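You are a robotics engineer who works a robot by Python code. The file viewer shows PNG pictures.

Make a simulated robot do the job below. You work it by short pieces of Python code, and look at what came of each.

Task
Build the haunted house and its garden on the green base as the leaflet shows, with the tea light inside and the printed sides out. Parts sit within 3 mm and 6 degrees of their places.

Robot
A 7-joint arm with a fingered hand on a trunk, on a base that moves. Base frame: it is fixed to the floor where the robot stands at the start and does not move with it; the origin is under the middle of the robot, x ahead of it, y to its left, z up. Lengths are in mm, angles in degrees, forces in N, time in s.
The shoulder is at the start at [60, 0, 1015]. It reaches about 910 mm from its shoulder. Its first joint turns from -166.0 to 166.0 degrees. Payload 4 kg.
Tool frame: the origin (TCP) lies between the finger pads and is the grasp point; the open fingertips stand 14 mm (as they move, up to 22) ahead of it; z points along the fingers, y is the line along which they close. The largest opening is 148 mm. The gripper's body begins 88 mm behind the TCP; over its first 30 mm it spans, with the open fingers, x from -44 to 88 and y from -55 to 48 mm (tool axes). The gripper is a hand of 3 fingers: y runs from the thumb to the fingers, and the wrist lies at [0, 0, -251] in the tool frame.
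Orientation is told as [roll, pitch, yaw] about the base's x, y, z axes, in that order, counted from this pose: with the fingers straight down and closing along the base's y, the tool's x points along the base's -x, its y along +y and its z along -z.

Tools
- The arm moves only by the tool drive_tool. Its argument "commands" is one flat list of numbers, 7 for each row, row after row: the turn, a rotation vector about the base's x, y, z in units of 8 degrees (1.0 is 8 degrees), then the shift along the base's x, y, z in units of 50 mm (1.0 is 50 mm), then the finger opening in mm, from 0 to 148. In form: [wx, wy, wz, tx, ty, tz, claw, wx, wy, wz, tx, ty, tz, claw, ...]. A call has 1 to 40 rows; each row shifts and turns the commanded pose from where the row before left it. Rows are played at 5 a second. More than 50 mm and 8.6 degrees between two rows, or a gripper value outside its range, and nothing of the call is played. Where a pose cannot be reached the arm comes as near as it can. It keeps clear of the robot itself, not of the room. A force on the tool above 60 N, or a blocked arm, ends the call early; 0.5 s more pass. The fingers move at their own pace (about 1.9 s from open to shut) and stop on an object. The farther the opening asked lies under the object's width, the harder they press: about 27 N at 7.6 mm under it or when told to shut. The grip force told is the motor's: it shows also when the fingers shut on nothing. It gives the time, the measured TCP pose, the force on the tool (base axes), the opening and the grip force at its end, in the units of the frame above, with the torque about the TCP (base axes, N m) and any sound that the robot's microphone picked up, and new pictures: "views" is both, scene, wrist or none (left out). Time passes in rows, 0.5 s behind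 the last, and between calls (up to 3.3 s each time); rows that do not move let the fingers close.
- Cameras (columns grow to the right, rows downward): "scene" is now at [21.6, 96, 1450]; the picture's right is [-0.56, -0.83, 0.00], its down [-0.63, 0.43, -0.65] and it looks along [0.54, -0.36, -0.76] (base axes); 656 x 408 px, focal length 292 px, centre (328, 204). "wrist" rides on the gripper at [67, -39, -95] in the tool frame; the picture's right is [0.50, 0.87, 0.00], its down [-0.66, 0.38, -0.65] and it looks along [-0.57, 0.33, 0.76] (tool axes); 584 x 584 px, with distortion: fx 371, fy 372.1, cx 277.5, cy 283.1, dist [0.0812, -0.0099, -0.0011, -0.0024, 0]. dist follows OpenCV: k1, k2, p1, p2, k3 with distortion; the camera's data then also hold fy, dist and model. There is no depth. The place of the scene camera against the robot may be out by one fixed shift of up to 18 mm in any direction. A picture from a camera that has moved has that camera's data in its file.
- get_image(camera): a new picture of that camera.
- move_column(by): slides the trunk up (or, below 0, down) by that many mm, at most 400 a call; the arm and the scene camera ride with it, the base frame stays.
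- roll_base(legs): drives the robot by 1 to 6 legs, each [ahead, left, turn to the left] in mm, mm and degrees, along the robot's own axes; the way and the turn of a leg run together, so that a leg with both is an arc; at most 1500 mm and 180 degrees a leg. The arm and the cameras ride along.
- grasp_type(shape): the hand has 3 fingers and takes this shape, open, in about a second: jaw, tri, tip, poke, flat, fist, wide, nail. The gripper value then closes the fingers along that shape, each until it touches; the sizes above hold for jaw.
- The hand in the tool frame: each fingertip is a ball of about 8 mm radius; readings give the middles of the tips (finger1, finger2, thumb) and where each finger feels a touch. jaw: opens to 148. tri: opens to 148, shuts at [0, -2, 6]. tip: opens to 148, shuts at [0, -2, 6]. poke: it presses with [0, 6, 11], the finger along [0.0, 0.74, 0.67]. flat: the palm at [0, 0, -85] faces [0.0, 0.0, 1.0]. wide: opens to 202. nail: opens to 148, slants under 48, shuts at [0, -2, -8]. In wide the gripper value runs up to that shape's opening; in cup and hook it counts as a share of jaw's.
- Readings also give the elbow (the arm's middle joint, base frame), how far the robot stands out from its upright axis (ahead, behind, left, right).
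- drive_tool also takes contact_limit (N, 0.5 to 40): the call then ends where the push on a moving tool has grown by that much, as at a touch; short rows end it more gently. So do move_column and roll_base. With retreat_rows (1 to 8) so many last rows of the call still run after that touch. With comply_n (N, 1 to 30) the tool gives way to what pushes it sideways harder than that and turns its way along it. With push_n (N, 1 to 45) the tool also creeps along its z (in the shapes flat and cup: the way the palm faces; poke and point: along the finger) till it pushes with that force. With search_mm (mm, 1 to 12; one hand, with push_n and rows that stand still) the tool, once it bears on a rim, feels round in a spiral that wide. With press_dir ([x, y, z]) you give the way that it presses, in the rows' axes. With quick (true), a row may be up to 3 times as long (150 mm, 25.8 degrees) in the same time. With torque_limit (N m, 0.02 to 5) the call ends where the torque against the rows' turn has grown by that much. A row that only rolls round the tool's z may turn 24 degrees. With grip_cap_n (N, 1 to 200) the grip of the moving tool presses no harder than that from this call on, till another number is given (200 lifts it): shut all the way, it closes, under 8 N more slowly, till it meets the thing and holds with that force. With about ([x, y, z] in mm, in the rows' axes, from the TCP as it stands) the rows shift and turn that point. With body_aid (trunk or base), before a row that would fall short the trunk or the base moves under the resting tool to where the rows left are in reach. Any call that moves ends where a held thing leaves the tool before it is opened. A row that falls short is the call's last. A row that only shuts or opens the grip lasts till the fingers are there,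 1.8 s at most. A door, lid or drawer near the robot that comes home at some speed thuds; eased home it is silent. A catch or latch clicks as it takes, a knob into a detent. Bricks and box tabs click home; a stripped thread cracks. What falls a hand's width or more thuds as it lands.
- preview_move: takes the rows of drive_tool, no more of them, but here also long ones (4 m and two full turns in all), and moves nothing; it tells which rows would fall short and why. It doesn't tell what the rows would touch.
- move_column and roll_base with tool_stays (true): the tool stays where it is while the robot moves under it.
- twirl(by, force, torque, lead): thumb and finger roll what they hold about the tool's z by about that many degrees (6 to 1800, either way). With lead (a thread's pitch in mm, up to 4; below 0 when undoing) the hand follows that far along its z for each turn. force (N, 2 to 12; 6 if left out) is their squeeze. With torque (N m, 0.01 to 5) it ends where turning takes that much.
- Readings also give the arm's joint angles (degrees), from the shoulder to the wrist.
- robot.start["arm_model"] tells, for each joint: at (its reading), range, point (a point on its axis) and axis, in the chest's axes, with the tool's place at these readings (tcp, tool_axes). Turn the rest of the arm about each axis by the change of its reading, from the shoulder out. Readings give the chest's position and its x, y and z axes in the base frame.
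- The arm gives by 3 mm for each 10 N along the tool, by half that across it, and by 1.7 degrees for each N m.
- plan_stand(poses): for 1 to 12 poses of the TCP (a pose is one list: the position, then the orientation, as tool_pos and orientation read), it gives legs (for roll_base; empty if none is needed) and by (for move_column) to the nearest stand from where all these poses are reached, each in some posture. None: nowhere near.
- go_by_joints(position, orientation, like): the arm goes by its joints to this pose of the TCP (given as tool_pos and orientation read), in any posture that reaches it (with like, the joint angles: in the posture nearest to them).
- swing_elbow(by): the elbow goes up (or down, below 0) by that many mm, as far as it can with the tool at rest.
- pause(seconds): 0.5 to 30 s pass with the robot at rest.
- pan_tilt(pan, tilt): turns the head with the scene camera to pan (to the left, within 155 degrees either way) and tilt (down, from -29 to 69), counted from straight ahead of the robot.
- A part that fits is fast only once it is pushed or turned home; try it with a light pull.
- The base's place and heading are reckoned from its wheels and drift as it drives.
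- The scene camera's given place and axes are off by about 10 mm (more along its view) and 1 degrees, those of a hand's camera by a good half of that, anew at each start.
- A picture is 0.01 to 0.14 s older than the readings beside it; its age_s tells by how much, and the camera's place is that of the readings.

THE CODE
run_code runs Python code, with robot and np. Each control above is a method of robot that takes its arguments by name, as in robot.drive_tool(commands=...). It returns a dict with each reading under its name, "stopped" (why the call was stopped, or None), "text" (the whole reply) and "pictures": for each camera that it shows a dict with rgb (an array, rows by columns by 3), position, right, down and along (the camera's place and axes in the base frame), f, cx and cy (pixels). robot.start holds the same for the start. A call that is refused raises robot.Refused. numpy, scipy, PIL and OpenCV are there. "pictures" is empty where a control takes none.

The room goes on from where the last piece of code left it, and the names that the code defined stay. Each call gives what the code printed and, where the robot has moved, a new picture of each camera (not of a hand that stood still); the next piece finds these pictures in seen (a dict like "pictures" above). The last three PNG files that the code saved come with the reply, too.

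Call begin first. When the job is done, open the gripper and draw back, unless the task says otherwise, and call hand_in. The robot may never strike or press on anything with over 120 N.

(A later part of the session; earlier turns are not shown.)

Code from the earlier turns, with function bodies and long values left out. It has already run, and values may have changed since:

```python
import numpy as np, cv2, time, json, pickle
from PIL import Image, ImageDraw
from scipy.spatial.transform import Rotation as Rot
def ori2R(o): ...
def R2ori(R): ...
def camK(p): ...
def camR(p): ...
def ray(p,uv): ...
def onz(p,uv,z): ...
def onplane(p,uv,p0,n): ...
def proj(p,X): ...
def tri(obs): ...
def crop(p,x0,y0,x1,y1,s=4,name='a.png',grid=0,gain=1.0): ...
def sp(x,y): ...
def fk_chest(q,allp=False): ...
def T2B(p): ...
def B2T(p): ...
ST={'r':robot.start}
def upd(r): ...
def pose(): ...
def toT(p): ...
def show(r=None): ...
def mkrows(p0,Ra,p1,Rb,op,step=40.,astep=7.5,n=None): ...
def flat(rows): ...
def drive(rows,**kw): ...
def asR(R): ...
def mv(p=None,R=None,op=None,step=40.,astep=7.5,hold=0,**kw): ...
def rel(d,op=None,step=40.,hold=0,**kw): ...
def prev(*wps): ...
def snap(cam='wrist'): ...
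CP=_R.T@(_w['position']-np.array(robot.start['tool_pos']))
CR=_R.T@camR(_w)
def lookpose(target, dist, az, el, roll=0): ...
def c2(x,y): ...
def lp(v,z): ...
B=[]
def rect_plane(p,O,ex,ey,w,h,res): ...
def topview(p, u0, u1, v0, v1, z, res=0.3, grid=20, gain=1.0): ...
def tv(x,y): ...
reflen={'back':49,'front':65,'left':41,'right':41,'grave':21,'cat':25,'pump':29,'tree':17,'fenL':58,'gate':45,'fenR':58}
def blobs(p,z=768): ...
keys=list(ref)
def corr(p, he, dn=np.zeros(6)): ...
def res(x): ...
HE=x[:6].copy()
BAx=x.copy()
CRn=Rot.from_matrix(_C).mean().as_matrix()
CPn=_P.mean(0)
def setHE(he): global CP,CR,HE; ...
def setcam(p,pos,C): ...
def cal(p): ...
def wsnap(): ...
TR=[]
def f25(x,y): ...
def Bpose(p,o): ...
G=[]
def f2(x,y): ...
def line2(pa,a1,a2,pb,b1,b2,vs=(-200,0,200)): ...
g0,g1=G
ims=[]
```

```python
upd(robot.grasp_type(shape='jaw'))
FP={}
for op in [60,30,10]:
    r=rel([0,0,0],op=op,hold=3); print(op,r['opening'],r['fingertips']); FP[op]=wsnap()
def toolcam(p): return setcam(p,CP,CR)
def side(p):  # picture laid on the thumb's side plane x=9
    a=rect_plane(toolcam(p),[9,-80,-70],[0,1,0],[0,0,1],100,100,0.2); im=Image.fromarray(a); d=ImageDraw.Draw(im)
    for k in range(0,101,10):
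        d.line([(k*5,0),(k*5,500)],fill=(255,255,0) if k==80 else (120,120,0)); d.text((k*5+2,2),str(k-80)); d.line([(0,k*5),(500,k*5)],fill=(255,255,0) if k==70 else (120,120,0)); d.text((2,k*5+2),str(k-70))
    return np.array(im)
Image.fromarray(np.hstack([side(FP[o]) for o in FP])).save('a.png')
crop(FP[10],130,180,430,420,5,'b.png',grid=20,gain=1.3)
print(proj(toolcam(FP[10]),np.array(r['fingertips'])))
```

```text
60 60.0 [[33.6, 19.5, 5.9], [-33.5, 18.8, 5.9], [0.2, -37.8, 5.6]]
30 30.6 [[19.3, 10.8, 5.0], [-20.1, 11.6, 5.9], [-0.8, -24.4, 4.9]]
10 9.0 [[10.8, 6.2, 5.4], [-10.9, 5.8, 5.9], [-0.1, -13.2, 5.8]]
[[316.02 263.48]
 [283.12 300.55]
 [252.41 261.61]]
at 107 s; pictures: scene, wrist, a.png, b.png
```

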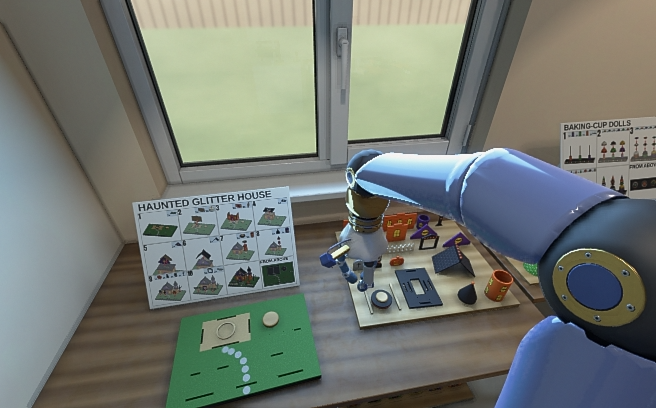

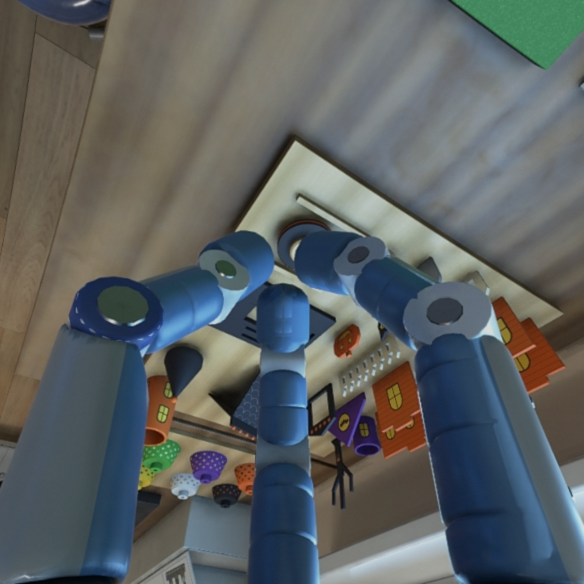

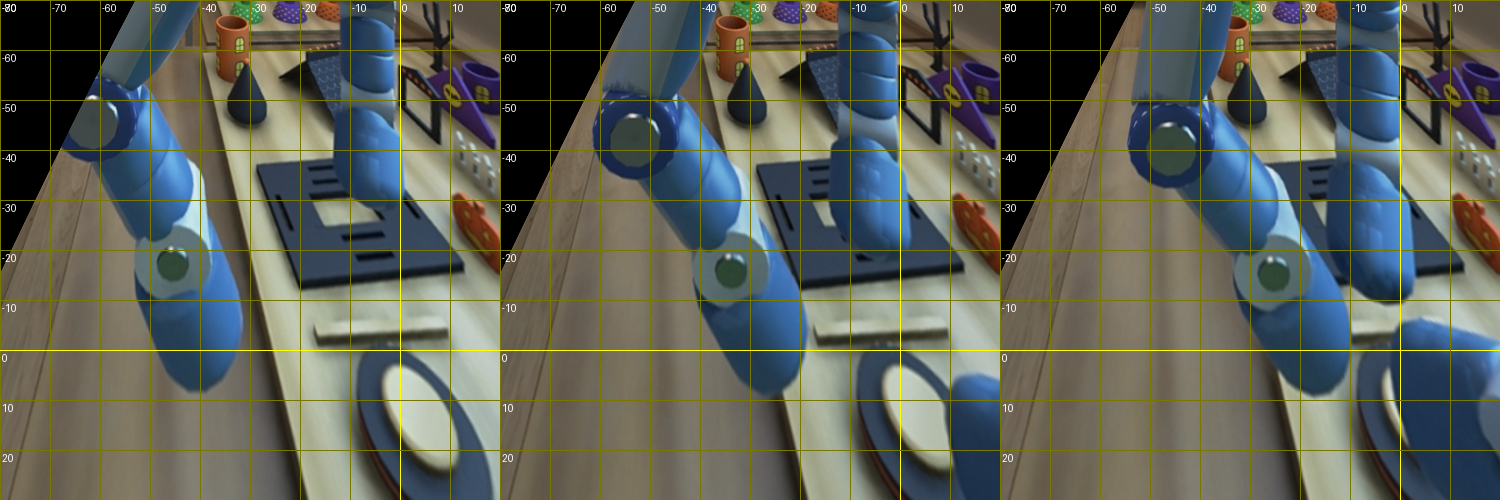

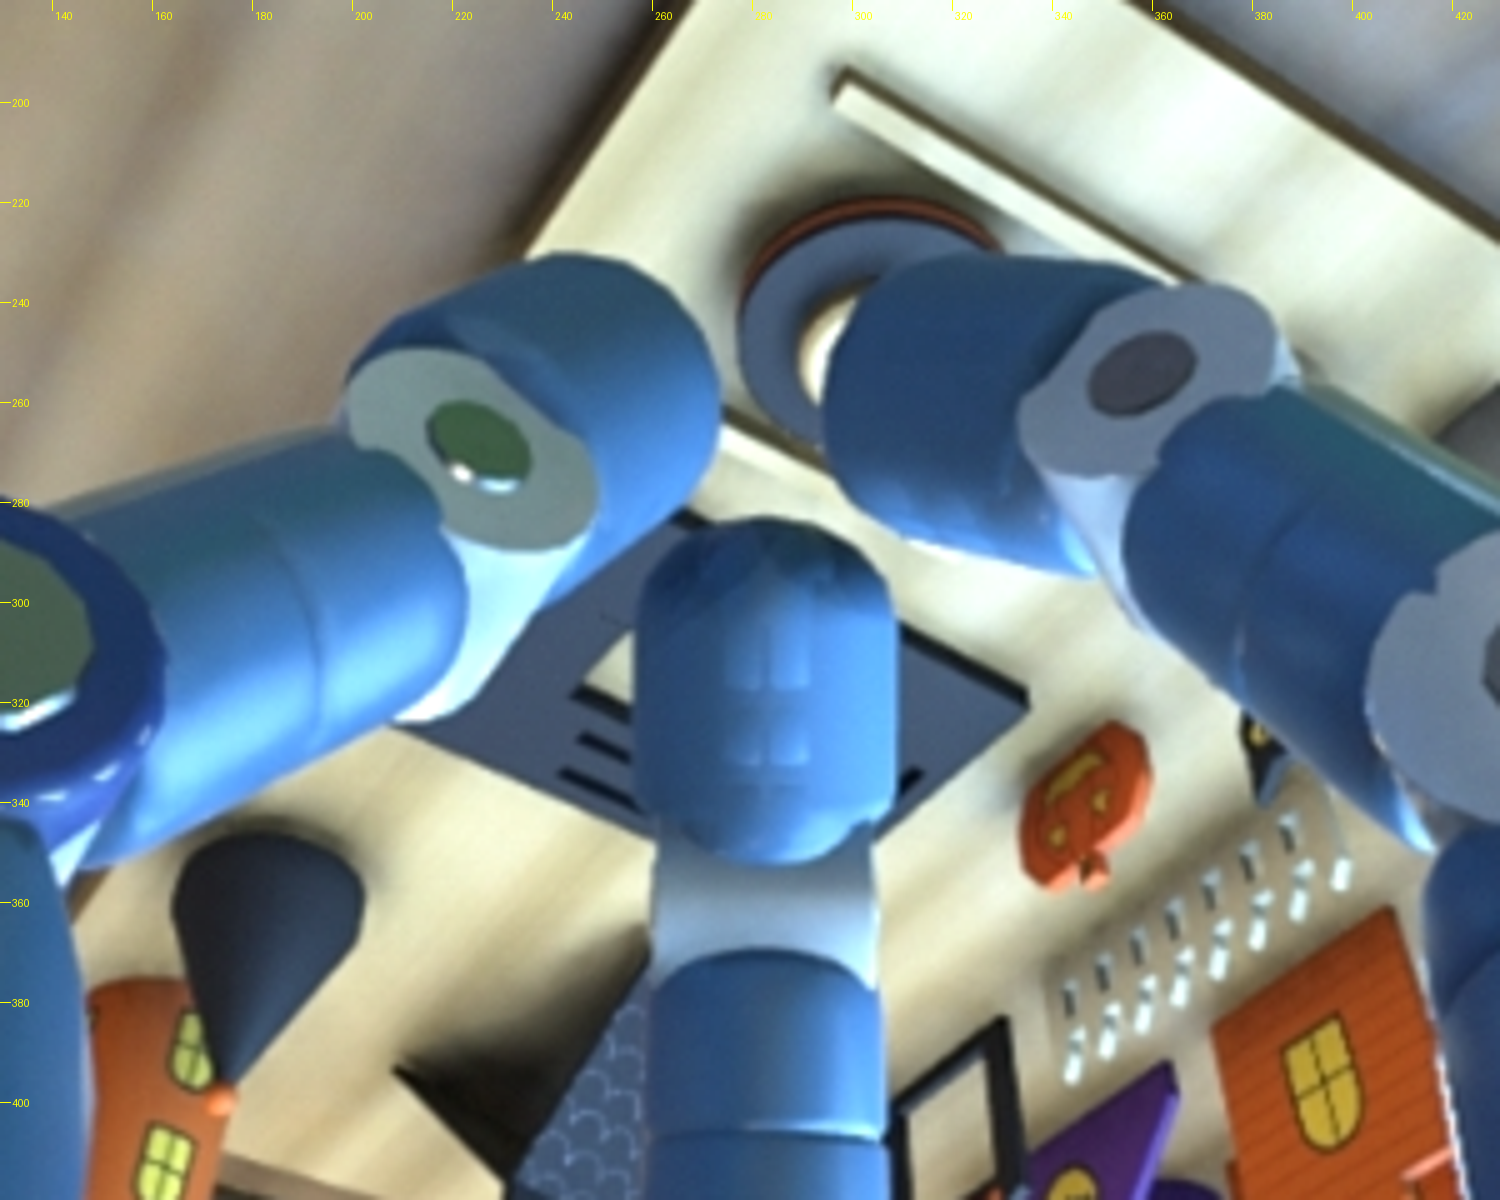

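```python
h5=r'''
from scipy import ndimage as ndi
from scipy.optimize import least_squares
def fimg(p):
    if '_f' not in p: p['_f']=p['rgb'].astype(np.float32)
    return p['_f']
def samp(img,uv):
    sh=uv.shape[:-1]; u=uv.reshape(-1,2)
    return np.stack([ndi.map_coordinates(img[...,c],[u[:,1],u[:,0]],order=1,mode='nearest') for c in range(3)],-1).reshape(sh+(3,))
def find_edges(p,X,Tn,R=3.0,Nout=None,pol=None,thr=6.,mask=None):
    # X: points, Tn: tangents; Nout: 3D outward dirs, pol: (n,3) colour direction expected going outward (zeros: any)
    uv=proj(p,X); t=proj(p,X+Tn*0.2)-uv; t/=np.linalg.norm(t,axis=1)[:,None]+1e-12; n=np.c_[-t[:,1],t[:,0]]
    if Nout is not None:
        sg=np.sign(((proj(p,X+Nout*0.2)-uv)*n).sum(1)); sg[sg==0]=1; n=n*sg[:,None]
    s=np.arange(-R-2,R+2.01,0.25); img=fimg(p)
    prof=np.mean([samp(img,uv[:,None]+s[None,:,None]*n[:,None]+k*t[:,None]) for k in(-1,0,1)],0)
    g=ndi.gaussian_filter1d(prof,2.4,axis=1,order=1,mode='nearest')*4
    mag=np.linalg.norm(g,axis=2)
    if pol is not None:
        pn=np.linalg.norm(pol,axis=1); m2=np.einsum('nsc,nc->ns',g,pol/(pn[:,None]+1e-9)); mag=np.where(pn[:,None]>0,m2,mag)
    pk=(mag[:,1:-1]>=mag[:,:-2])&(mag[:,1:-1]>mag[:,2:]); sc=np.where(pk,mag[:,1:-1]*np.exp(-0.5*(s[1:-1]/R)**2),-1)*(np.abs(s[1:-1])<=R)
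    k=sc.argmax(1)+1; i=np.arange(len(k)); a,b,c=mag[i,k-1],mag[i,k],mag[i,k+1]
    d=s[k]+0.25*np.clip(0.5*(a-c)/(a-2*b+c-1e-9),-1,1)
    H,W_=img.shape[:2]
    ok=(sc.max(1)>0)&(b>thr)&(uv[:,0]>4)&(uv[:,0]<W_-5)&(uv[:,1]>4)&(uv[:,1]<H-5)&(((X-p['position'])@p['along'])>20)
    if mask is not None:
        ok&=~mask[np.clip(uv[:,1].round().astype(int),0,H-1),np.clip(uv[:,0].round().astype(int),0,W_-1)]
    cin=prof[i,np.clip(k-8,0,len(s)-1)]; cout=prof[i,np.clip(k+8,0,len(s)-1)]
    return uv+n*d[:,None],n,ok,cin,cout
def seg(a,b,n,nout,m=0.12):
    a=np.array(a,float);b=np.array(b,float);t=np.linspace(m,1-m,n)[:,None] if n>1 else np.array([[.5]])
    return a+t*(b-a),np.tile((b-a)/np.linalg.norm(b-a),(n,1)),np.tile(np.array(nout,float),(n,1))
def circ(c,r,n,a0=0,a1=360):
    t=np.radians(np.linspace(a0,a1,n,endpoint=False)); N=np.c_[np.cos(t),np.sin(t),0*t]
    return np.array(c,float)+r*N,np.c_[-np.sin(t),np.cos(t),0*t],N
def rectm(ca,cb,la,lb,z=0,na=1,nb=4):
    a0,a1,b0,b1=ca-la/2,ca+la/2,cb-lb/2,cb+lb/2
    return [seg([a0,b0,z],[a0,b1,z],nb,[-1,0,0]),seg([a1,b0,z],[a1,b1,z],nb,[1,0,0]),seg([a0,b0,z],[a1,b0,z],na,[0,-1,0]),seg([a0,b1,z],[a1,b1,z],na,[0,1,0])]
def cat(L): return [np.concatenate([l[i] for l in L]) for i in range(len(L[0]))]
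def Rz(a): return Rot.from_euler('z',a,degrees=True).as_matrix()
def RV(v): return Rot.from_rotvec(np.radians(v)).as_matrix()
def isgreen(c): return (c[...,1]>c[...,0]*1.35)&(c[...,1]>c[...,2]*1.12)&(c[...,1]>35)
def isdark(c): return c.max(-1)<55
def isbeige(c): return (c[...,0]>70)&(c[...,1]>c[...,0]*0.93)&(c[...,1]<c[...,0]*1.25)&(c[...,2]<c[...,1]*1.02)
def isstone(c): return (c[...,2]>c[...,1]*0.98)&(c[...,0]>c[...,2]*0.6)&(c[...,1]>80)
'''
open('h5.py','w').write(h5); exec(h5)
G0=np.array([480,267,778.78]); GRot=Rz(3.316)
pts={k:(np.r_[pp,778.78]-G0)@GRot for k,pp in zip(keys,BAx[7:7+2*len(keys)].reshape(-1,2))}
slots=list(reflen); stones=['s1','s2','s3','s4','s5']
def basemodel(P):
    L=[];kind=[]
    for k in slots:
        a,b,la,lb=P[k]; n=int(reflen[k]/4)
        e=rectm(a,b,la,lb,0,*( (n,1) if k in('left','right') else (1,n))); L+=e; kind+=[0]*sum(len(x[0]) for x in e)
    for k in stones:
        L.append(circ([P[k][0],P[k][1],0],P[k][2],12)); kind+=[1]*12
    e=rectm(*P['floor'],0,12,18); L+=e; kind+=[2]*60
    e=rectm(*P['edge'],0,24,34); L+=e; kind+=[3]*116
    return cat(L)+[np.array(kind)]
P={k:[pts[k][0],pts[k][1]]+([reflen[k]-1,4.2] if k in('left','right') else [4.2,reflen[k]-1]) for k in slots}
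for k in stones: P[k]=[pts[k][0],pts[k][1],8]
P['floor']=[(pts['back'][0]+pts['front'][0])/2,pts['back'][1],80,120]
Bc=[cal(b) for b in B]
cs=np.array([(onz(Bc[12],proj(B[12],[*tv(*q),768]),778.78)-G0)@GRot for q in [(96,122),(1206,70),(130,896)]]); print(cs)
P['edge']=[(cs[0,0]+cs[2,0])/2,(cs[0,1]+cs[1,1])/2,cs[0,0]-cs[2,0],cs[0,1]-cs[1,1]]
def base_edges(p,X,Tn,N,kind,R):
    pol=np.zeros((len(X),3)); pol[kind==0]=[.5,.7,.5]; pol[kind==1]=[-.7,-.35,-.7]; pol[kind==2]=[-.85,-.3,-.45]; pol[kind==3]=[.3,-.9,-.1]
    uv,n,ok,ci,co=find_edges(p,X,Tn,R,N,pol,4.)
    good=np.where(kind==0,(ci.max(1)<0.62*co.max(1))&(isgreen(co)|isbeige(co)),np.where(kind==1,isstone(ci)&isgreen(co),np.where(kind==2,isbeige(ci)&isgreen(co),isgreen(ci)&~isgreen(co))))
    return uv,n,ok&good
names=list(P); sizes=[len(P[k]) for k in names]
def unP(v):
    o={};i=0
    for k,s_ in zip(names,sizes): o[k]=v[i:i+s_]; i+=s_
    return o
nP=sum(sizes); nB=len(B)
raws=[]
for b in B:
    Ra=camR(b)@CRn.T; pa=b['position']-Ra@CPn; R=Rot.from_matrix([Ra,b['tR']]).mean().as_matrix(); t=(pa+b['tp'])/2
    raws.append(setcam(b,t+R@CPn,R@CRn))
y=np.r_[HE,0,0,0,np.concatenate([P[k] for k in names]),np.zeros(6*nB)]
def world(y):
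    X,Tn,N,kind=basemodel(unP(y[9:9+nP])); Rg=Rz(y[7])@GRot
    return X@Rg.T+G0+[0,0,y[6]],Tn@Rg.T,N@Rg.T,kind
for R in (4,2.5,2):
    X,Tn,N,kind=world(y); E=[base_edges(corr(raws[i],y[:6],y[9+nP+6*i:15+nP+6*i]),X,Tn,N,kind,R) for i in range(nB)]
    def res(y):
        X=world(y)[0]; r=[]
        for i in range(nB):
            uv,n,ok=E[i]; r.append(((proj(corr(raws[i],y[:6],y[9+nP+6*i:15+nP+6*i]),X[ok])-uv[ok])*n[ok]).sum(1)/0.3)
        r.append((y[9+nP:].reshape(-1,6)/np.array([.45,.45,.45,.07,.07,.07])).ravel()); r.append([y[8]])
        return np.concatenate(r)
    s=least_squares(res,y,loss='soft_l1',max_nfev=15); y=s.x; print(R,[e[2].sum() for e in E],np.median(np.abs(s.fun))*0.3)
print(y[:9]); print(np.sqrt(np.diag(np.linalg.inv(s.jac.T@s.jac)))[:9]); print(y[9+nP:].reshape(-1,6))
for k,v in unP(y[9:9+nP]).items(): print(k,v)
```

```text
[[ 110.95  163.94    0.  ]
 [ 111.53 -164.87    0.  ]
 [-117.9   164.56    0.  ]]
4 [np.int64(421), np.int64(416), np.int64(423), np.int64(415), np.int64(404), np.int64(422), np.int64(344), np.int64(402), np.int64(408), np.int64(402), np.int64(335), np.int64(321), np.int64(434)] 0.10201616393746553
2.5 [np.int64(420), np.int64(417), np.int64(421), np.int64(413), np.int64(405), np.int64(420), np.int64(342), np.int64(398), np.int64(408), np.int64(400), np.int64(334), np.int64(323), np.int64(428)] 0.08392135319692967
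2 [np.int64(420), np.int64(416), np.int64(421), np.int64(414), np.int64(405), np.int64(420), np.int64(343), np.int64(397), np.int64(408), np.int64(399), np.int64(332), np.int64(323), np.int64(427)] 0.08361249364196217
[-1.74 -6.23 -8.37 -0.53 -0.1  -0.36  0.23 -0.17  0.  ]
[0.33 0.43 1.16 0.03 0.05 0.1  0.92 0.11 1.  ]
[[ 0.26  0.68  1.32 -0.08 -0.07  0.08]
 [ 0.03 -0.64  0.3  -0.02  0.04 -0.06]
 [-0.09  0.07 -0.07  0.   -0.04  0.01]
 [ 0.09  0.16  0.32  0.07  0.03  0.02]
 [ 0.03 -0.96 -0.16  0.03  0.11 -0.02]
 [ 0.06 -0.12 -0.41  0.01 -0.01  0.06]
 [ 0.03  0.09  0.32  0.02  0.02  0.02]
 [ 0.01  0.92 -0.2   0.02  0.04 -0.01]
 [ 0.15  0.25 -0.85  0.04  0.1   0.07]
 [ 0.95 -0.53 -0.69 -0.03  0.   -0.05]
 [-0.48 -0.01 -0.08  0.02 -0.   -0.03]
 [-0.2  -0.54  0.46 -0.04  0.04 -0.  ]
 [-1.17  0.37  0.04  0.03 -0.09 -0.01]]
back [81.99 48.37  4.27 48.48]
front [ 5.81 48.39  4.24 64.55]
left [ 43.78 106.49  40.41   4.43]
right [43.77 -9.76 40.25  4.38]
grave [-48.35 112.49   4.22  20.7 ]
cat [-48.34  52.36   4.25  24.58]
pump [-48.31 -71.78   4.2   28.68]
tree [   3.78 -129.79    4.23   16.58]
fenL [-99.42  98.45   4.28  56.76]
gate [-99.38   0.32   4.28  44.66]
fenR [-99.25 -97.77   4.48  56.69]
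s1 [-110.39    0.38    8.13]
s2 [-84.33   0.36   8.1 ]
s3 [-64.33   2.38   8.09]
s4 [-44.29   6.39   8.1 ]
s5 [-26.28  18.37   8.09]
floor [ 43.69  48.3   80.4  120.48]
edge [ -4.31   0.44 229.73 329.81]
at 107 s; pictures: none, as the robot has not moved
```

```python
BM={'back':[86,48,4.25,48.55],'front':[10,48,4.25,64.55],'left':[48,106,40.4,4.3],'right':[48,-10,40.4,4.3],'grave':[-44,112,4.25,20.6],'cat':[-44,52,4.25,24.6],'pump':[-44,-72,4.25,28.6],'tree':[8,-130,4.25,16.6],
 'fenL':[-95,98,4.25,56.6],'gate':[-95,0,4.25,44.6],'fenR':[-95,-98,4.25,56.6],'s1':[-106,0,8.1],'s2':[-80,0,8.1],'s3':[-60,2,8.1],'s4':[-40,6,8.1],'s5':[-22,18,8.1],'floor':[48,48,80.2,120.2],'edge':[0,0,229.6,329.6]}
BX,BT,BN,BK=basemodel(BM); _k=BK<3
GRot=Rz(3.316-0.17); G0=G0+GRot@[-4.31,0.37,0.23]
y2=np.r_[y[:6],np.zeros(6),y[9+nP:]]
def world2(y):
    Rg=RV(y[9:12])@GRot; return BX[_k]@Rg.T+G0+y[6:9],BT[_k]@Rg.T,BN[_k]@Rg.T,BK[_k]
for R in (2,2):
    X,Tn,N,kind=world2(y2); E=[base_edges(corr(raws[i],y2[:6],y2[12+6*i:18+6*i]),X,Tn,N,kind,R) for i in range(nB)]
    def res(y):
        X=world2(y)[0]; r=[]
        for i in range(nB):
            uv,n,ok=E[i]; r.append(((proj(corr(raws[i],y[:6],y[12+6*i:18+6*i]),X[ok])-uv[ok])*n[ok]).sum(1)/0.3)
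        r.append((y[12:].reshape(-1,6)/np.array([.45,.45,.45,.07,.07,.07])).ravel()); r.append(y[9:11]/0.1)
        return np.concatenate(r)
    s=least_squares(res,y2,loss='soft_l1',max_nfev=15); y2=s.x; print(np.median(np.abs(s.fun))*0.3)
print(y2[:12]); print(np.sqrt(np.diag(np.linalg.inv(s.jac.T@s.jac)))[:12])
setHE(y2[:6]); print(CP); GRot=RV(y2[9:12])@GRot; G0=G0+y2[6:9]; print(G0,Rot.from_matrix(GRot).as_euler('xyz',degrees=True))
BG=[]
for i in range(nB):
    c=corr(raws[i],y2[:6],y2[12+6*i:18+6*i]); BG.append(setcam(c,GRot.T@(c['position']-G0),GRot.T@camR(c)))
def fitcirc(cams,c0,r0,Rs=(4,2.5,1.5),pol=None,fixr=False,verbose=True,arc=None,fixz=False):
    x=np.r_[c0,r0].astype(float); x00=x.copy()
    for R in Rs:
        X,Tn,N=circ(x[:3],x[3],48); E=[]
        for p in cams:
            uv,n,ok,ci,co=find_edges(p,X,Tn,R,N,None if pol is None else np.tile(pol,(48,1)).astype(float),4.)
            if arc is not None:
                v=p['position']-x[:3]; v[2]=0; v/=np.linalg.norm(v); ok&=(N@v*arc>-0.1)
            E.append((uv,n,ok))
        f=lambda x: np.concatenate([((proj(p,circ(x[:3],x[3],48)[0][ok])-uv[ok])*n[ok]).sum(1)/0.3 for p,(uv,n,ok) in zip(cams,E)]+[[(x[3]-r0)*(100 if fixr else .01),(x[2]-x00[2])*(100 if fixz else .01)]])
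        s=least_squares(f,x,loss='cauchy'); x=s.x
    if verbose: print('circle',x,'med',np.median(np.abs(s.fun))*.3,'n',len(s.fun))
    return x
fitcirc(BG,[48,48,3],23.3,pol=[-1,-1,-1],arc=1);fitcirc(BG,[48,48,3],20,pol=[1,1,1],arc=-1);fitcirc(BG,[48,-68,10],20,pol=[-1,-1,-1],arc=1);fitcirc(BG,[48,-68,8],21.5,pol=[-1,-.3,-.5],arc=-1)
def fitc(p,X,h=45,s=10):
    u,v=proj(p,X).astype(int); return np.array(crop(p,u-h,v-h,u+h,v+h,s,None))
Image.fromarray(np.hstack([fitc(BG[7],[48,-68,5],45,8),fitc(BG[6],[48,48,2],45,8)])).save('a.png')
```

```text
0.08500489757346374
0.08385112680558629
[-1.77 -6.14 -8.2  -0.57 -0.1  -0.44  0.29 -0.06  0.34  0.02 -0.06  0.08]
[0.35 0.44 0.89 0.03 0.06 0.11 0.22 0.25 0.97 0.03 0.03 0.12]
[ 74.49 -45.53 -96.95]
[475.96 267.07 779.35] [ 0.02 -0.06  3.22]
circle [48.17 47.95  3.04 22.93] med 0.11237641845342665 n 336
circle [47.94 48.12  3.66 19.96] med 0.05412149645518111 n 335
circle [ 50.64 -66.9    9.85  20.14] med 0.2626238479196331 n 293
circle [ 50.38 -66.28   8.29  20.67] med 0.1717639974594977 n 278
at 107 s; pictures: a.png
```

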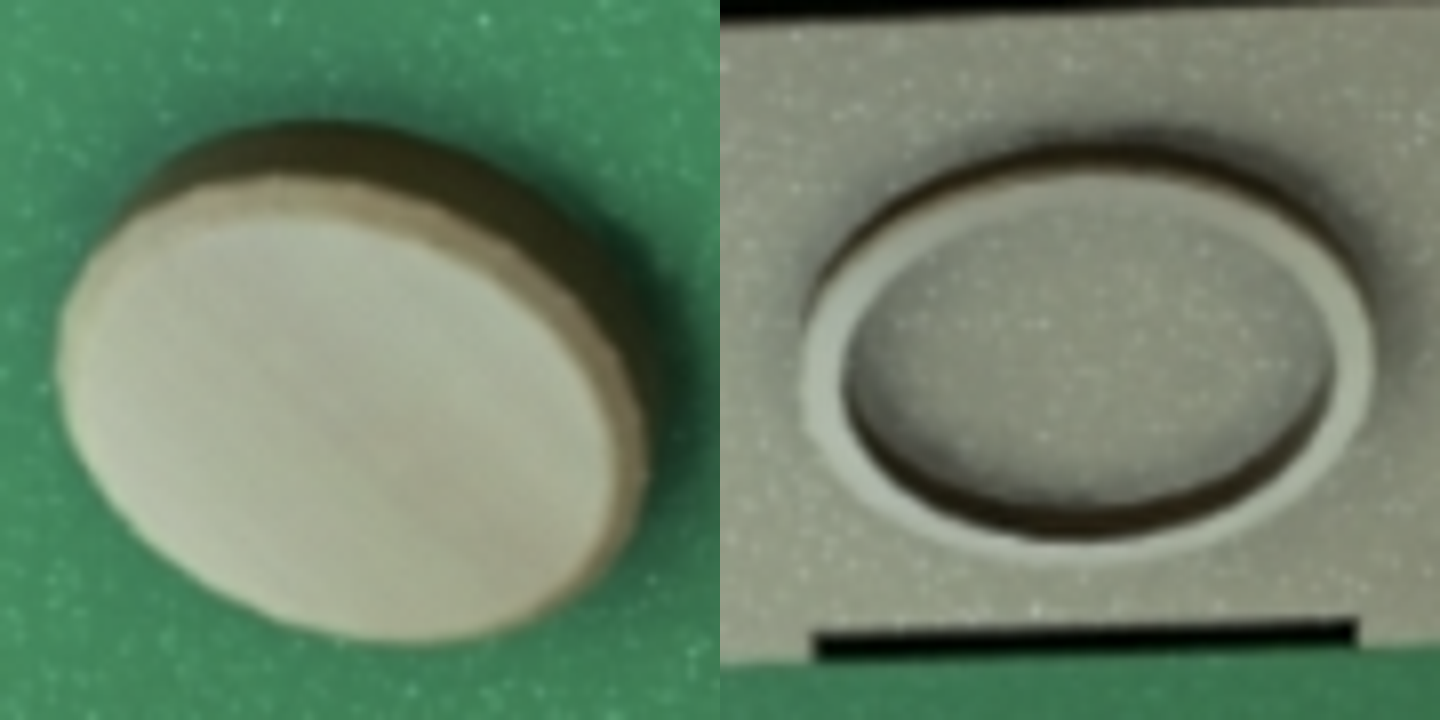

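```python
print(fitcirc(BG,[50,-66,10],19.7,pol=[-1,-1,-1],arc=1,Rs=(2,1.5)),fitcirc(BG,[50,-66,8],21.5,pol=[-1,-1,-1],arc=1,Rs=(2,1.5)))
rel([0,0,0],op=148)
r=robot.swing_elbow(by=100); upd(r); show()
TR=[cal(p) for p in TR]
for tgt,dist,az,el in [([660,-90,800],220,-30,50),([720,-120,810],230,0,35),([720,-200,810],230,-15,35),([740,-260,810],260,-20,35),([760,-360,810],330,-30,35),([560,-200,785],250,-20,75),([650,-370,800],300,-50,50),([560,-110,785],220,20,60)]:
    p,R=lookpose(tgt,dist,az,el); t=prev((p,R)); tips=p+np.array([[71,41,14],[-71,41,14],[0,-82,14]])@R.T; print(p,tips[:,2].min(),t[:20]); 
    if t.startswith('every') and tips[:,2].min()>845: mv(p,R,hold=2); TR.append(wsnap())
show()
Image.fromarray(np.vstack([np.hstack([cv2.resize(b['rgb'][::-1,::-1],(400,400)) for b in (TR[3:]+TR)[i*4:i*4+4]]) for i in range(2)])).save('a.png')
```

```text
circle [ 50.09 -65.98   9.91  19.29] med 0.10702340965066873 n 299
circle [ 50.01 -65.98   7.88  21.15] med 0.11993543358589981 n 309
[ 50.09 -65.98   9.91  19.29] [ 50.01 -65.98   7.88  21.15]
t 109.8 T pos [443.89  -1.81 996.5 ] ori [ -0.3   0.  -89.8] F [-0.21  0.24  0.  ] open 146.8 grip 0.1 stop None q [44.6, 9.6, 48.9, 107.3, -7.8, 66.8, 7.0]
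[612.24 -59.7  869.5 ] 853.5085392117567 every row is in reac
[ 639.24 -117.64  868.24] 844.4704899314847 every row is in reac
[ 642.6  -176.81  868.24] 844.4704899314847 every row is in reac
[ 641.82 -221.75  885.45] 861.6777830220162 every row is in reac
[ 620.3  -276.61  925.6 ] 901.8281335665894 every row is in reac
[ 532.99 -187.65  900.85] 851.8601676726519 every row is in reac
[ 582.43 -285.8   930.78] 914.7920946612749 every row is in reac
[ 518.24 -122.68  863.26] 833.3349617440732 every row is in reac
t 118.8 T pos [ 579.93 -285.32  932.6 ] ori [ -0.6   1.5 -80.5] F [ 0.34 -0.29  0.1 ] open 146.8 grip 0.1 stop None q [46.0, 52.7, 38.5, 53.7, -28.9, 82.9, -25.0]
at 119 s; pictures: scene, wrist, a.png
```

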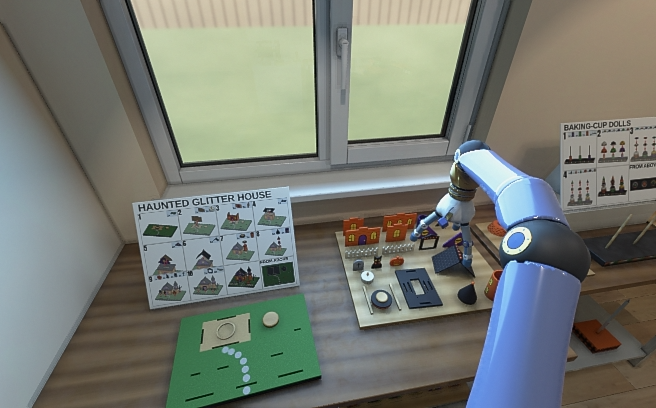

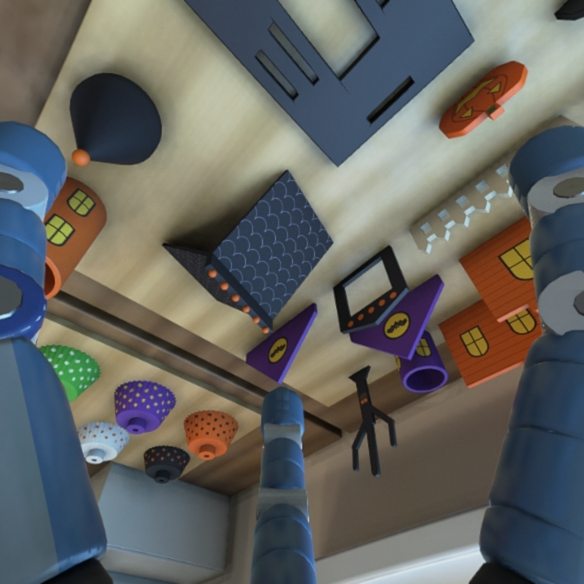

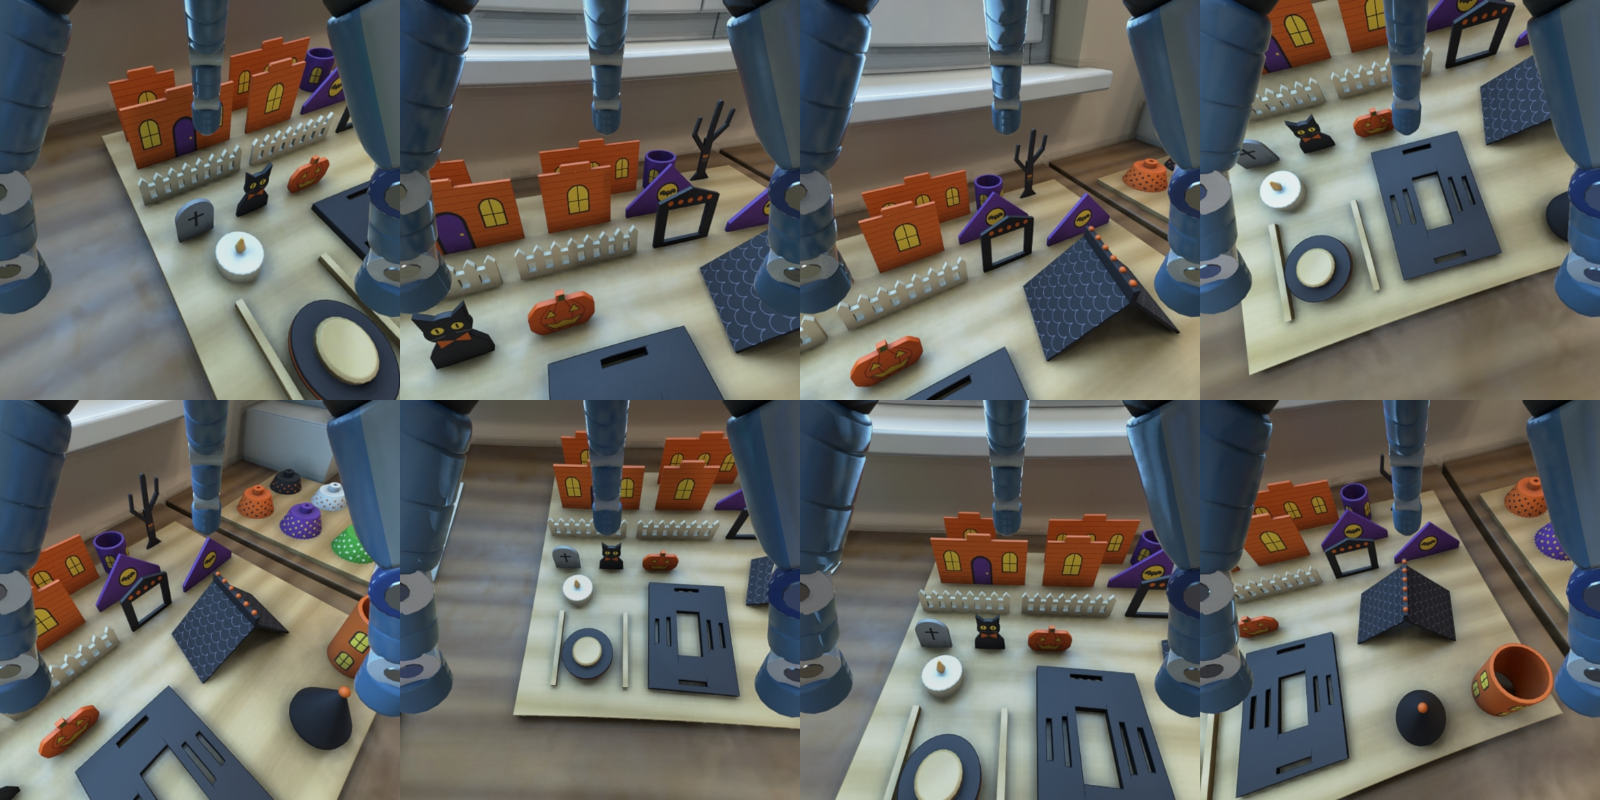

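```python
ZT=779.0
topview(TR[6],450,800,-400,-10,ZT,0.3).save('a.png')
YT=-2.4; TRot=Rz(YT)
def frontview(p,P0,yaw,w0,w1,h0,h1,res=0.15,grid=10,gain=1.2):
    # plane through P0, picture right = -b axis
    Rr=Rz(yaw); ex=-Rr[:,1]
    a=rect_plane(p,np.array(P0,float)+ex*w0+[0,0,h1],ex,[0,0,-1],w1-w0,h1-h0,res)
    im=Image.fromarray(np.clip(a*float(gain),0,255).astype(np.uint8)); d=ImageDraw.Draw(im)
    for w in range(int(np.ceil(w0/grid))*grid,int(w1),grid):
        X=(w-w0)/res; d.line([(X,0),(X,8)],fill=(255,255,0)); d.text((X+2,8),str(w),fill=(255,0,255))
    for h in range(int(np.ceil(h0/grid))*grid,int(h1),grid):
        Y=(h1-h)/res; d.line([(0,Y),(8,Y)],fill=(255,255,0)); d.text((10,Y-5),str(h),fill=(255,0,255))
    return im
i1=frontview(TR[1],[766.5,-55,ZT],YT,-10,230,-10,90); i2=frontview(TR[5],[766.5,-55,ZT],YT,130,370,-10,90)
Image.fromarray(np.vstack([np.array(i1),np.array(i2)])).save('b.png')
```

```text
at 119 s; pictures: a.png, b.png
```

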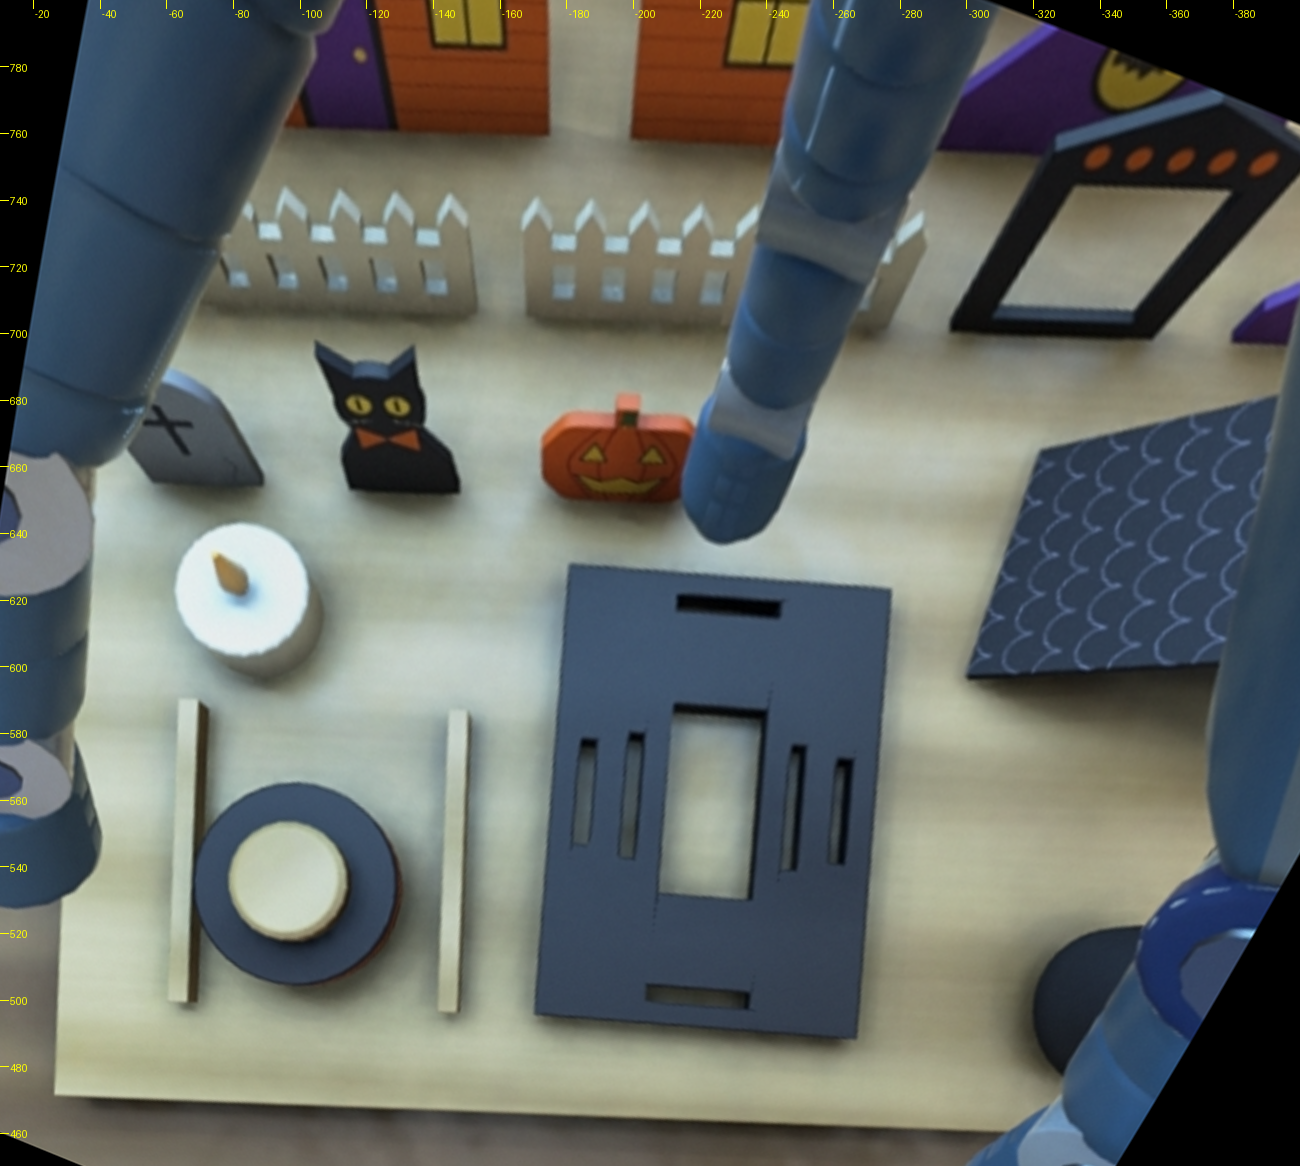

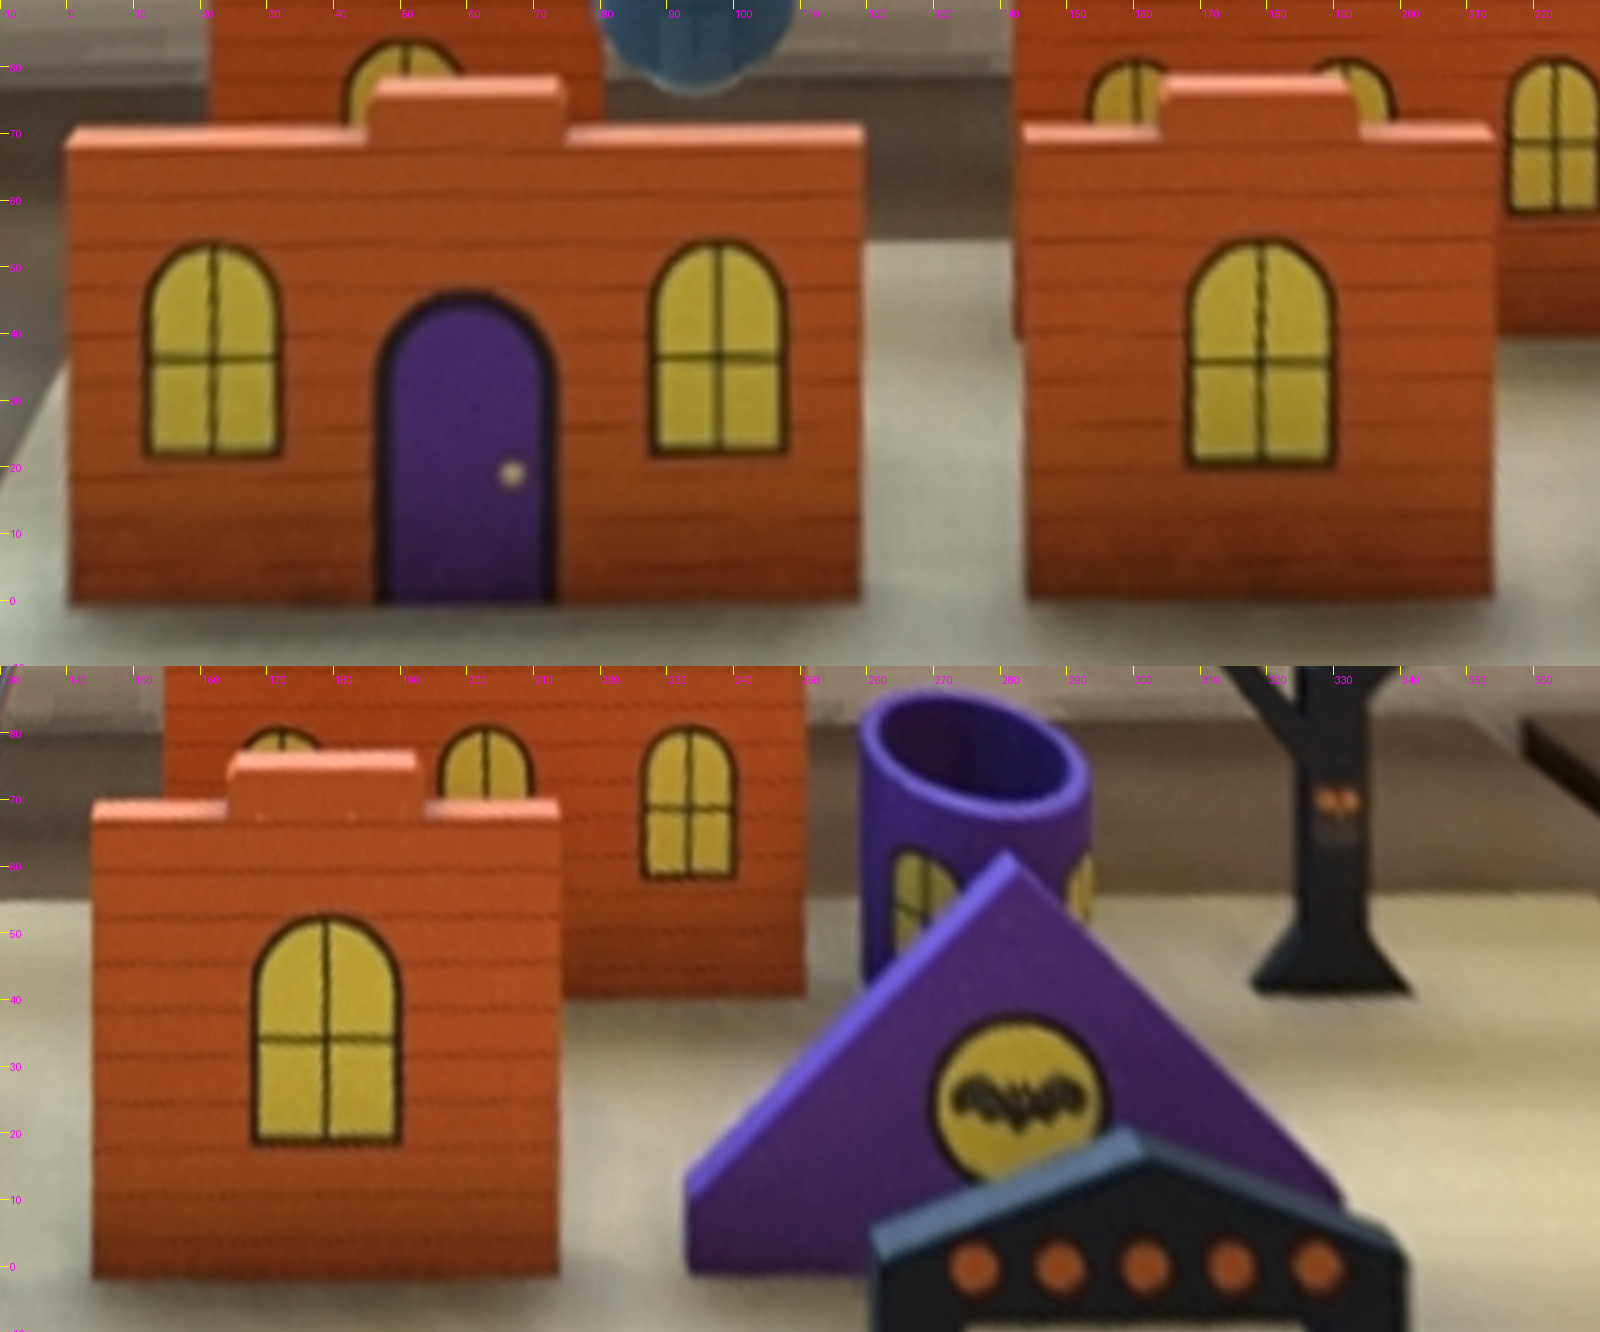

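```python
h6=r'''
# flat parts: part frame x = thickness (+x away from the printed face), y = to the viewer's left, z = up; polygon in (y,z), counter-clockwise
def plate_edges(poly,t,cam,step=4.,skip=(),zmin=None,crease=True):
    poly=np.array(poly,float); n=len(poly); L=[]; kinds=[]
    A=0.5*np.sum(poly[:,0]*np.roll(poly[:,1],-1)-poly[:,1]*np.roll(poly[:,0],-1)); sg=np.sign(A)
    sx=-1 if cam[0]<0 else 1
    for i in range(n):
        if i in skip: continue
        a,b=poly[i],poly[(i+1)%n]; d=b-a; Ln=np.linalg.norm(d)
        if Ln<1.2: continue
        if zmin is not None and min(a[1],b[1])<zmin-1e-6: continue
        no=np.r_[0,sg*d[1]/Ln,-sg*d[0]/Ln]; k=max(1,int(Ln/step)); m=min(0.3,1.5/Ln)
        vis=(cam-np.r_[0,a])@no>0
        if not vis or crease:
            L.append(seg(np.r_[sx*t/2,a],np.r_[sx*t/2,b],k,no,m)); kinds+=[(i,int(vis))]*k
        if vis:
            L.append(seg(np.r_[-sx*t/2,a],np.r_[-sx*t/2,b],k,no,m)); kinds+=[(i,2)]*k
    return cat(L)+[np.array(kinds)]
def overlay(p,pts=None,lines=None,box=None,s=4,name='a.png',gain=1.3,dots=None,flip=False):
    if box is None:
        al=np.concatenate([proj(p,l) for l,c in lines]); box=[int(max(0,al[:,0].min()-25)),int(max(0,al[:,1].min()-25)),int(min(p['rgb'].shape[1],al[:,0].max()+25)),int(min(p['rgb'].shape[0],al[:,1].max()+25))]
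    if s is None: s=min(8,1100/max(box[2]-box[0],box[3]-box[1]))
    im=crop(p,*box,s,None,gain=gain); d=ImageDraw.Draw(im); f=lambda uv:[tuple(q) for q in (np.array(uv)-box[:2]+0.5)*s]
    for l,c in lines or []:
        l=np.array(l,float); l=np.concatenate([np.linspace(l[i],l[i+1],6) for i in range(len(l)-1)]); d.line(f(proj(p,l)),fill=c,width=1)
    for uv,c in dots or []:
        for x,y in f(uv): d.ellipse([x-1.5,y-1.5,x+1.5,y+1.5],fill=c)
    if flip: im=im.rotate(180)
    if name: im.save(name)
    return im
def plate_lines(poly,t,R,p,c=(0,255,0),both=True,side=-1):
    P=np.array(list(poly)+[poly[0]],float)
    return [(np.c_[np.full(len(P),x),P]@R.T+p,cc) for x,cc in ([(side*t/2,c),(-side*t/2,(0,160,255))] if both else [(side*t/2,c)])]
def tile(ims,name='a.png',cols=None):
    cols=cols or len(ims); w=max(i.size[0] for i in ims);h=max(i.size[1] for i in ims); rows=-(-len(ims)//cols)
    o=Image.new('RGB',(w*cols,h*rows))
    for k,i in enumerate(ims): o.paste(i,((k%cols)*w,(k//cols)*h))
    o.save(name)
def capmask(p,segs):
    m=np.zeros(p['rgb'].shape[:2],np.uint8)
    for a,b,r in segs:
        for t in np.linspace(0,1,14):
            X=a+(b-a)*t; z=(X-p['position'])@p['along']
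            if z>15:
                uv=proj(p,X); dd=np.linalg.norm(X-p['position'])
                if np.abs(uv).max()<3000: cv2.circle(m,tuple(int(round(x)) for x in uv),int(r*p['f']/z*(dd/z)**0.7*1.03+2),1,-1)
    return m>0
def finger_segs(tips):
    S=[]
    for tp in np.array(tips,float):
        r=np.hypot(*tp[:2]); e=np.r_[tp[:2]/r,0]; Z=np.array([0,0,1.])
        r1=np.interp(r,[7,13,24,38,82],[21,26,34,46,78]); z1=np.interp(r,[13,38,82],[-15,-17,-18]); r2=np.interp(r,[7,13,24,38,82],[42,46,53,62,74]); z2=np.interp(r,[13,38,82],[-41,-45,-49])
        S+=[(tp,e*r1+Z*z1,9.),(e*r1+Z*z1,e*r2+Z*z2,10.),(e*r2+Z*z2,e*38-Z*92,11.5)]
    return S
def fmask(p):
    if '_m' not in p: p['_m']=capmask(setcam(p,CP,CR),finger_segs(p.get('tips',robot.start['fingertips'])))
    return p['_m']
def wallpoly(W,tab,d=8.,H=68.,c=1.5):
    return [(-W/2,0),(-tab/2,0),(-tab/2,-d+c),(-tab/2+c,-d),(tab/2-c,-d),(tab/2,-d+c),(tab/2,0),(W/2,0),(W/2,H),(15,H),(15,H+5.5),(13.5,H+7),(-13.5,H+7),(-15,H+5.5),(-15,H),(-W/2,H)]
def fit_plate(cams,polyf,sh0,R0_,p0,sig,shsig=None,Rs=(5,3,2),zmin=None,inside=None,camnoise=0.,crease=True,skip=(),verbose=True,step=3.,piv=None,extra=None):
    # x: shift of pivot (3, part axes), turn (3, part axes), shape..., per picture shift
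    sh0=np.array(sh0,float); ns=len(sh0); nc=len(cams); x=np.r_[np.zeros(6),sh0,np.zeros(3*nc if camnoise else 0)]
    piv=np.zeros(3) if piv is None else np.array(piv,float)
    def ps(x):
        R=R0_@RV(x[3:6]); return R,p0+R0_@(piv+x[:3])-R@piv
    def cm(x,i): return setcam(cams[i],cams[i]['position']+x[6+ns+3*i:9+ns+3*i],camR(cams[i])) if camnoise else cams[i]
    for Rr in Rs:
        R,p=ps(x); poly,t=polyf(x[6:6+ns]); E=[]
        for i,c in enumerate(cams):
            fimg(c); cl=R.T@(c['position']-p); X,Tn,N,kd=plate_edges(poly,t,cl,step,skip,zmin,crease)
            uv,n,ok,ci,co=find_edges(cm(x,i),X@R.T+p,Tn@R.T,Rr,N@R.T,None,3.,fmask(c) if c['cam']=='wrist' else None)
            if inside is not None: ok&=inside(ci)&((kd[:,1]==1)|~inside(co))
            # keep the samples as fixed shares of their edges
            pa=np.array(poly,float); a=pa[kd[:,0]]; b=pa[(kd[:,0]+1)%len(pa)]; fr=((X[:,1:]-a)*(b-a)).sum(1)/((b-a)**2).sum(1)
            E.append((uv[ok],n[ok],kd[ok],fr[ok],np.sign(X[ok,0])))
        def res(x):
            R,p=ps(x); poly,t=polyf(x[6:6+ns]); pa=np.array(poly,float); r=[]
            for i,(uv,n,kd,fr,sx) in enumerate(E):
                if len(uv)==0: continue
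                a=pa[kd[:,0]]; b=pa[(kd[:,0]+1)%len(pa)]; X=np.c_[sx*t/2,a+fr[:,None]*(b-a)]@R.T+p
                r.append(((proj(cm(x,i),X)-uv)*n).sum(1)/0.35)
            r=np.concatenate(r); r=np.sign(r)*np.sqrt(np.log1p(r*r))
            return np.concatenate([r,x[:6]/sig,(x[6:6+ns]-sh0)/(shsig if ns else 1),x[6+ns:]/(camnoise or 1)]+([extra(R,p)] if extra else []))
        s=least_squares(res,x,max_nfev=40); x=s.x
    R,p=ps(x); ne=sum(len(e[0]) for e in E); sd=np.sqrt(np.diag(np.linalg.inv(s.jac.T@s.jac+1e-9*np.eye(len(x)))))
    if verbose: print('fit d',x[:6],'sd',sd[:6],'shape',x[6:6+ns],'n',[len(e[0]) for e in E],'med px %.2f'%(np.median(np.abs(s.fun[:ne]))*.35),'inl %.2f'%np.mean(np.abs(s.fun[:ne])<1.2))
    return dict(R=R,p=p,sh=x[6:6+ns],E=E,cams=[cm(x,i) for i in range(nc)],poly=polyf(x[6:6+ns])[0],t=polyf(x[6:6+ns])[1],sd=sd,x=x)
def showfit(F,i=0,name=None,s=None,box=None,flip=False):
    return overlay(F['cams'][i],lines=plate_lines(F['poly'],F['t'],F['R'],F['p']),dots=[(F['E'][i][0],(255,255,0))],s=s,name=name,box=box,flip=flip)
def isorange(c): return (c[...,0]>c[...,1]*1.35)&(c[...,0]>c[...,2]*1.5)&(c[...,0]>40)
'''
open('h6.py','w').write(h6); exec(h6)
wf=lambda tab: (lambda s:(wallpoly(s[0],tab,H=s[1]),s[2]))
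Ff=fit_plate([TR[i] for i in (0,1,3,4)],wf(64),[119.5,68,4],TRot,np.array([766,-115,779.]),np.array([5,5,5,1,1,2]),np.array([2,2,1]),zmin=0,inside=isorange,camnoise=0.6,Rs=(6,3,2)); print(Ff['p'],Rot.from_matrix(Ff['R']).as_euler('xyz',degrees=True))
Fs=fit_plate([TR[i] for i in (0,1,2,3,4,5)],wf(40),[70.4,68,4],TRot,np.array([761,-234,779.]),np.array([5,5,5,1,1,2]),np.array([2,2,1]),zmin=0,inside=isorange,camnoise=0.6,Rs=(6,3,2)); print(Fs['p'],Rot.from_matrix(Fs['R']).as_euler('xyz',degrees=True))
tile([showfit(Ff,1,s=5,flip=True),showfit(Fs,4,s=5,flip=True)])
print(onz(TR[6],proj(TR[6],[623,-82.5,779]),796))
TL=fitcirc([TR[i] for i in (0,1,3,6)],onz(TR[6],proj(TR[6],[623,-82.5,779]),796),18.5,pol=[-1,-1,-1],Rs=(6,3,2))
```

```text
fit d [-0.75  0.37 -0.71 -0.09 -0.05  0.22] sd [0.91 0.31 0.81 0.06 0.28 0.1 ] shape [118.87  69.21   4.35] n [94, 118, 100, 84] med px 0.11 inl 0.92
[ 765.26 -114.6   778.29] [-0.09 -0.05 -2.18]
fit d [ 0.39  0.1  -1.62 -0.04 -0.12  0.2 ] sd [0.61 0.28 0.57 0.06 0.16 0.09] shape [70.54 69.74  3.81] n [92, 94, 81, 87, 73, 78] med px 0.17 inl 0.91
[ 761.39 -233.92  777.38] [-0.04 -0.12 -2.2 ]
[614.57 -88.99 796.  ]
circle [616.66 -87.47 792.76  18.76] med 0.18089156881680038 n 194
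at 119 s; pictures: a.png
```

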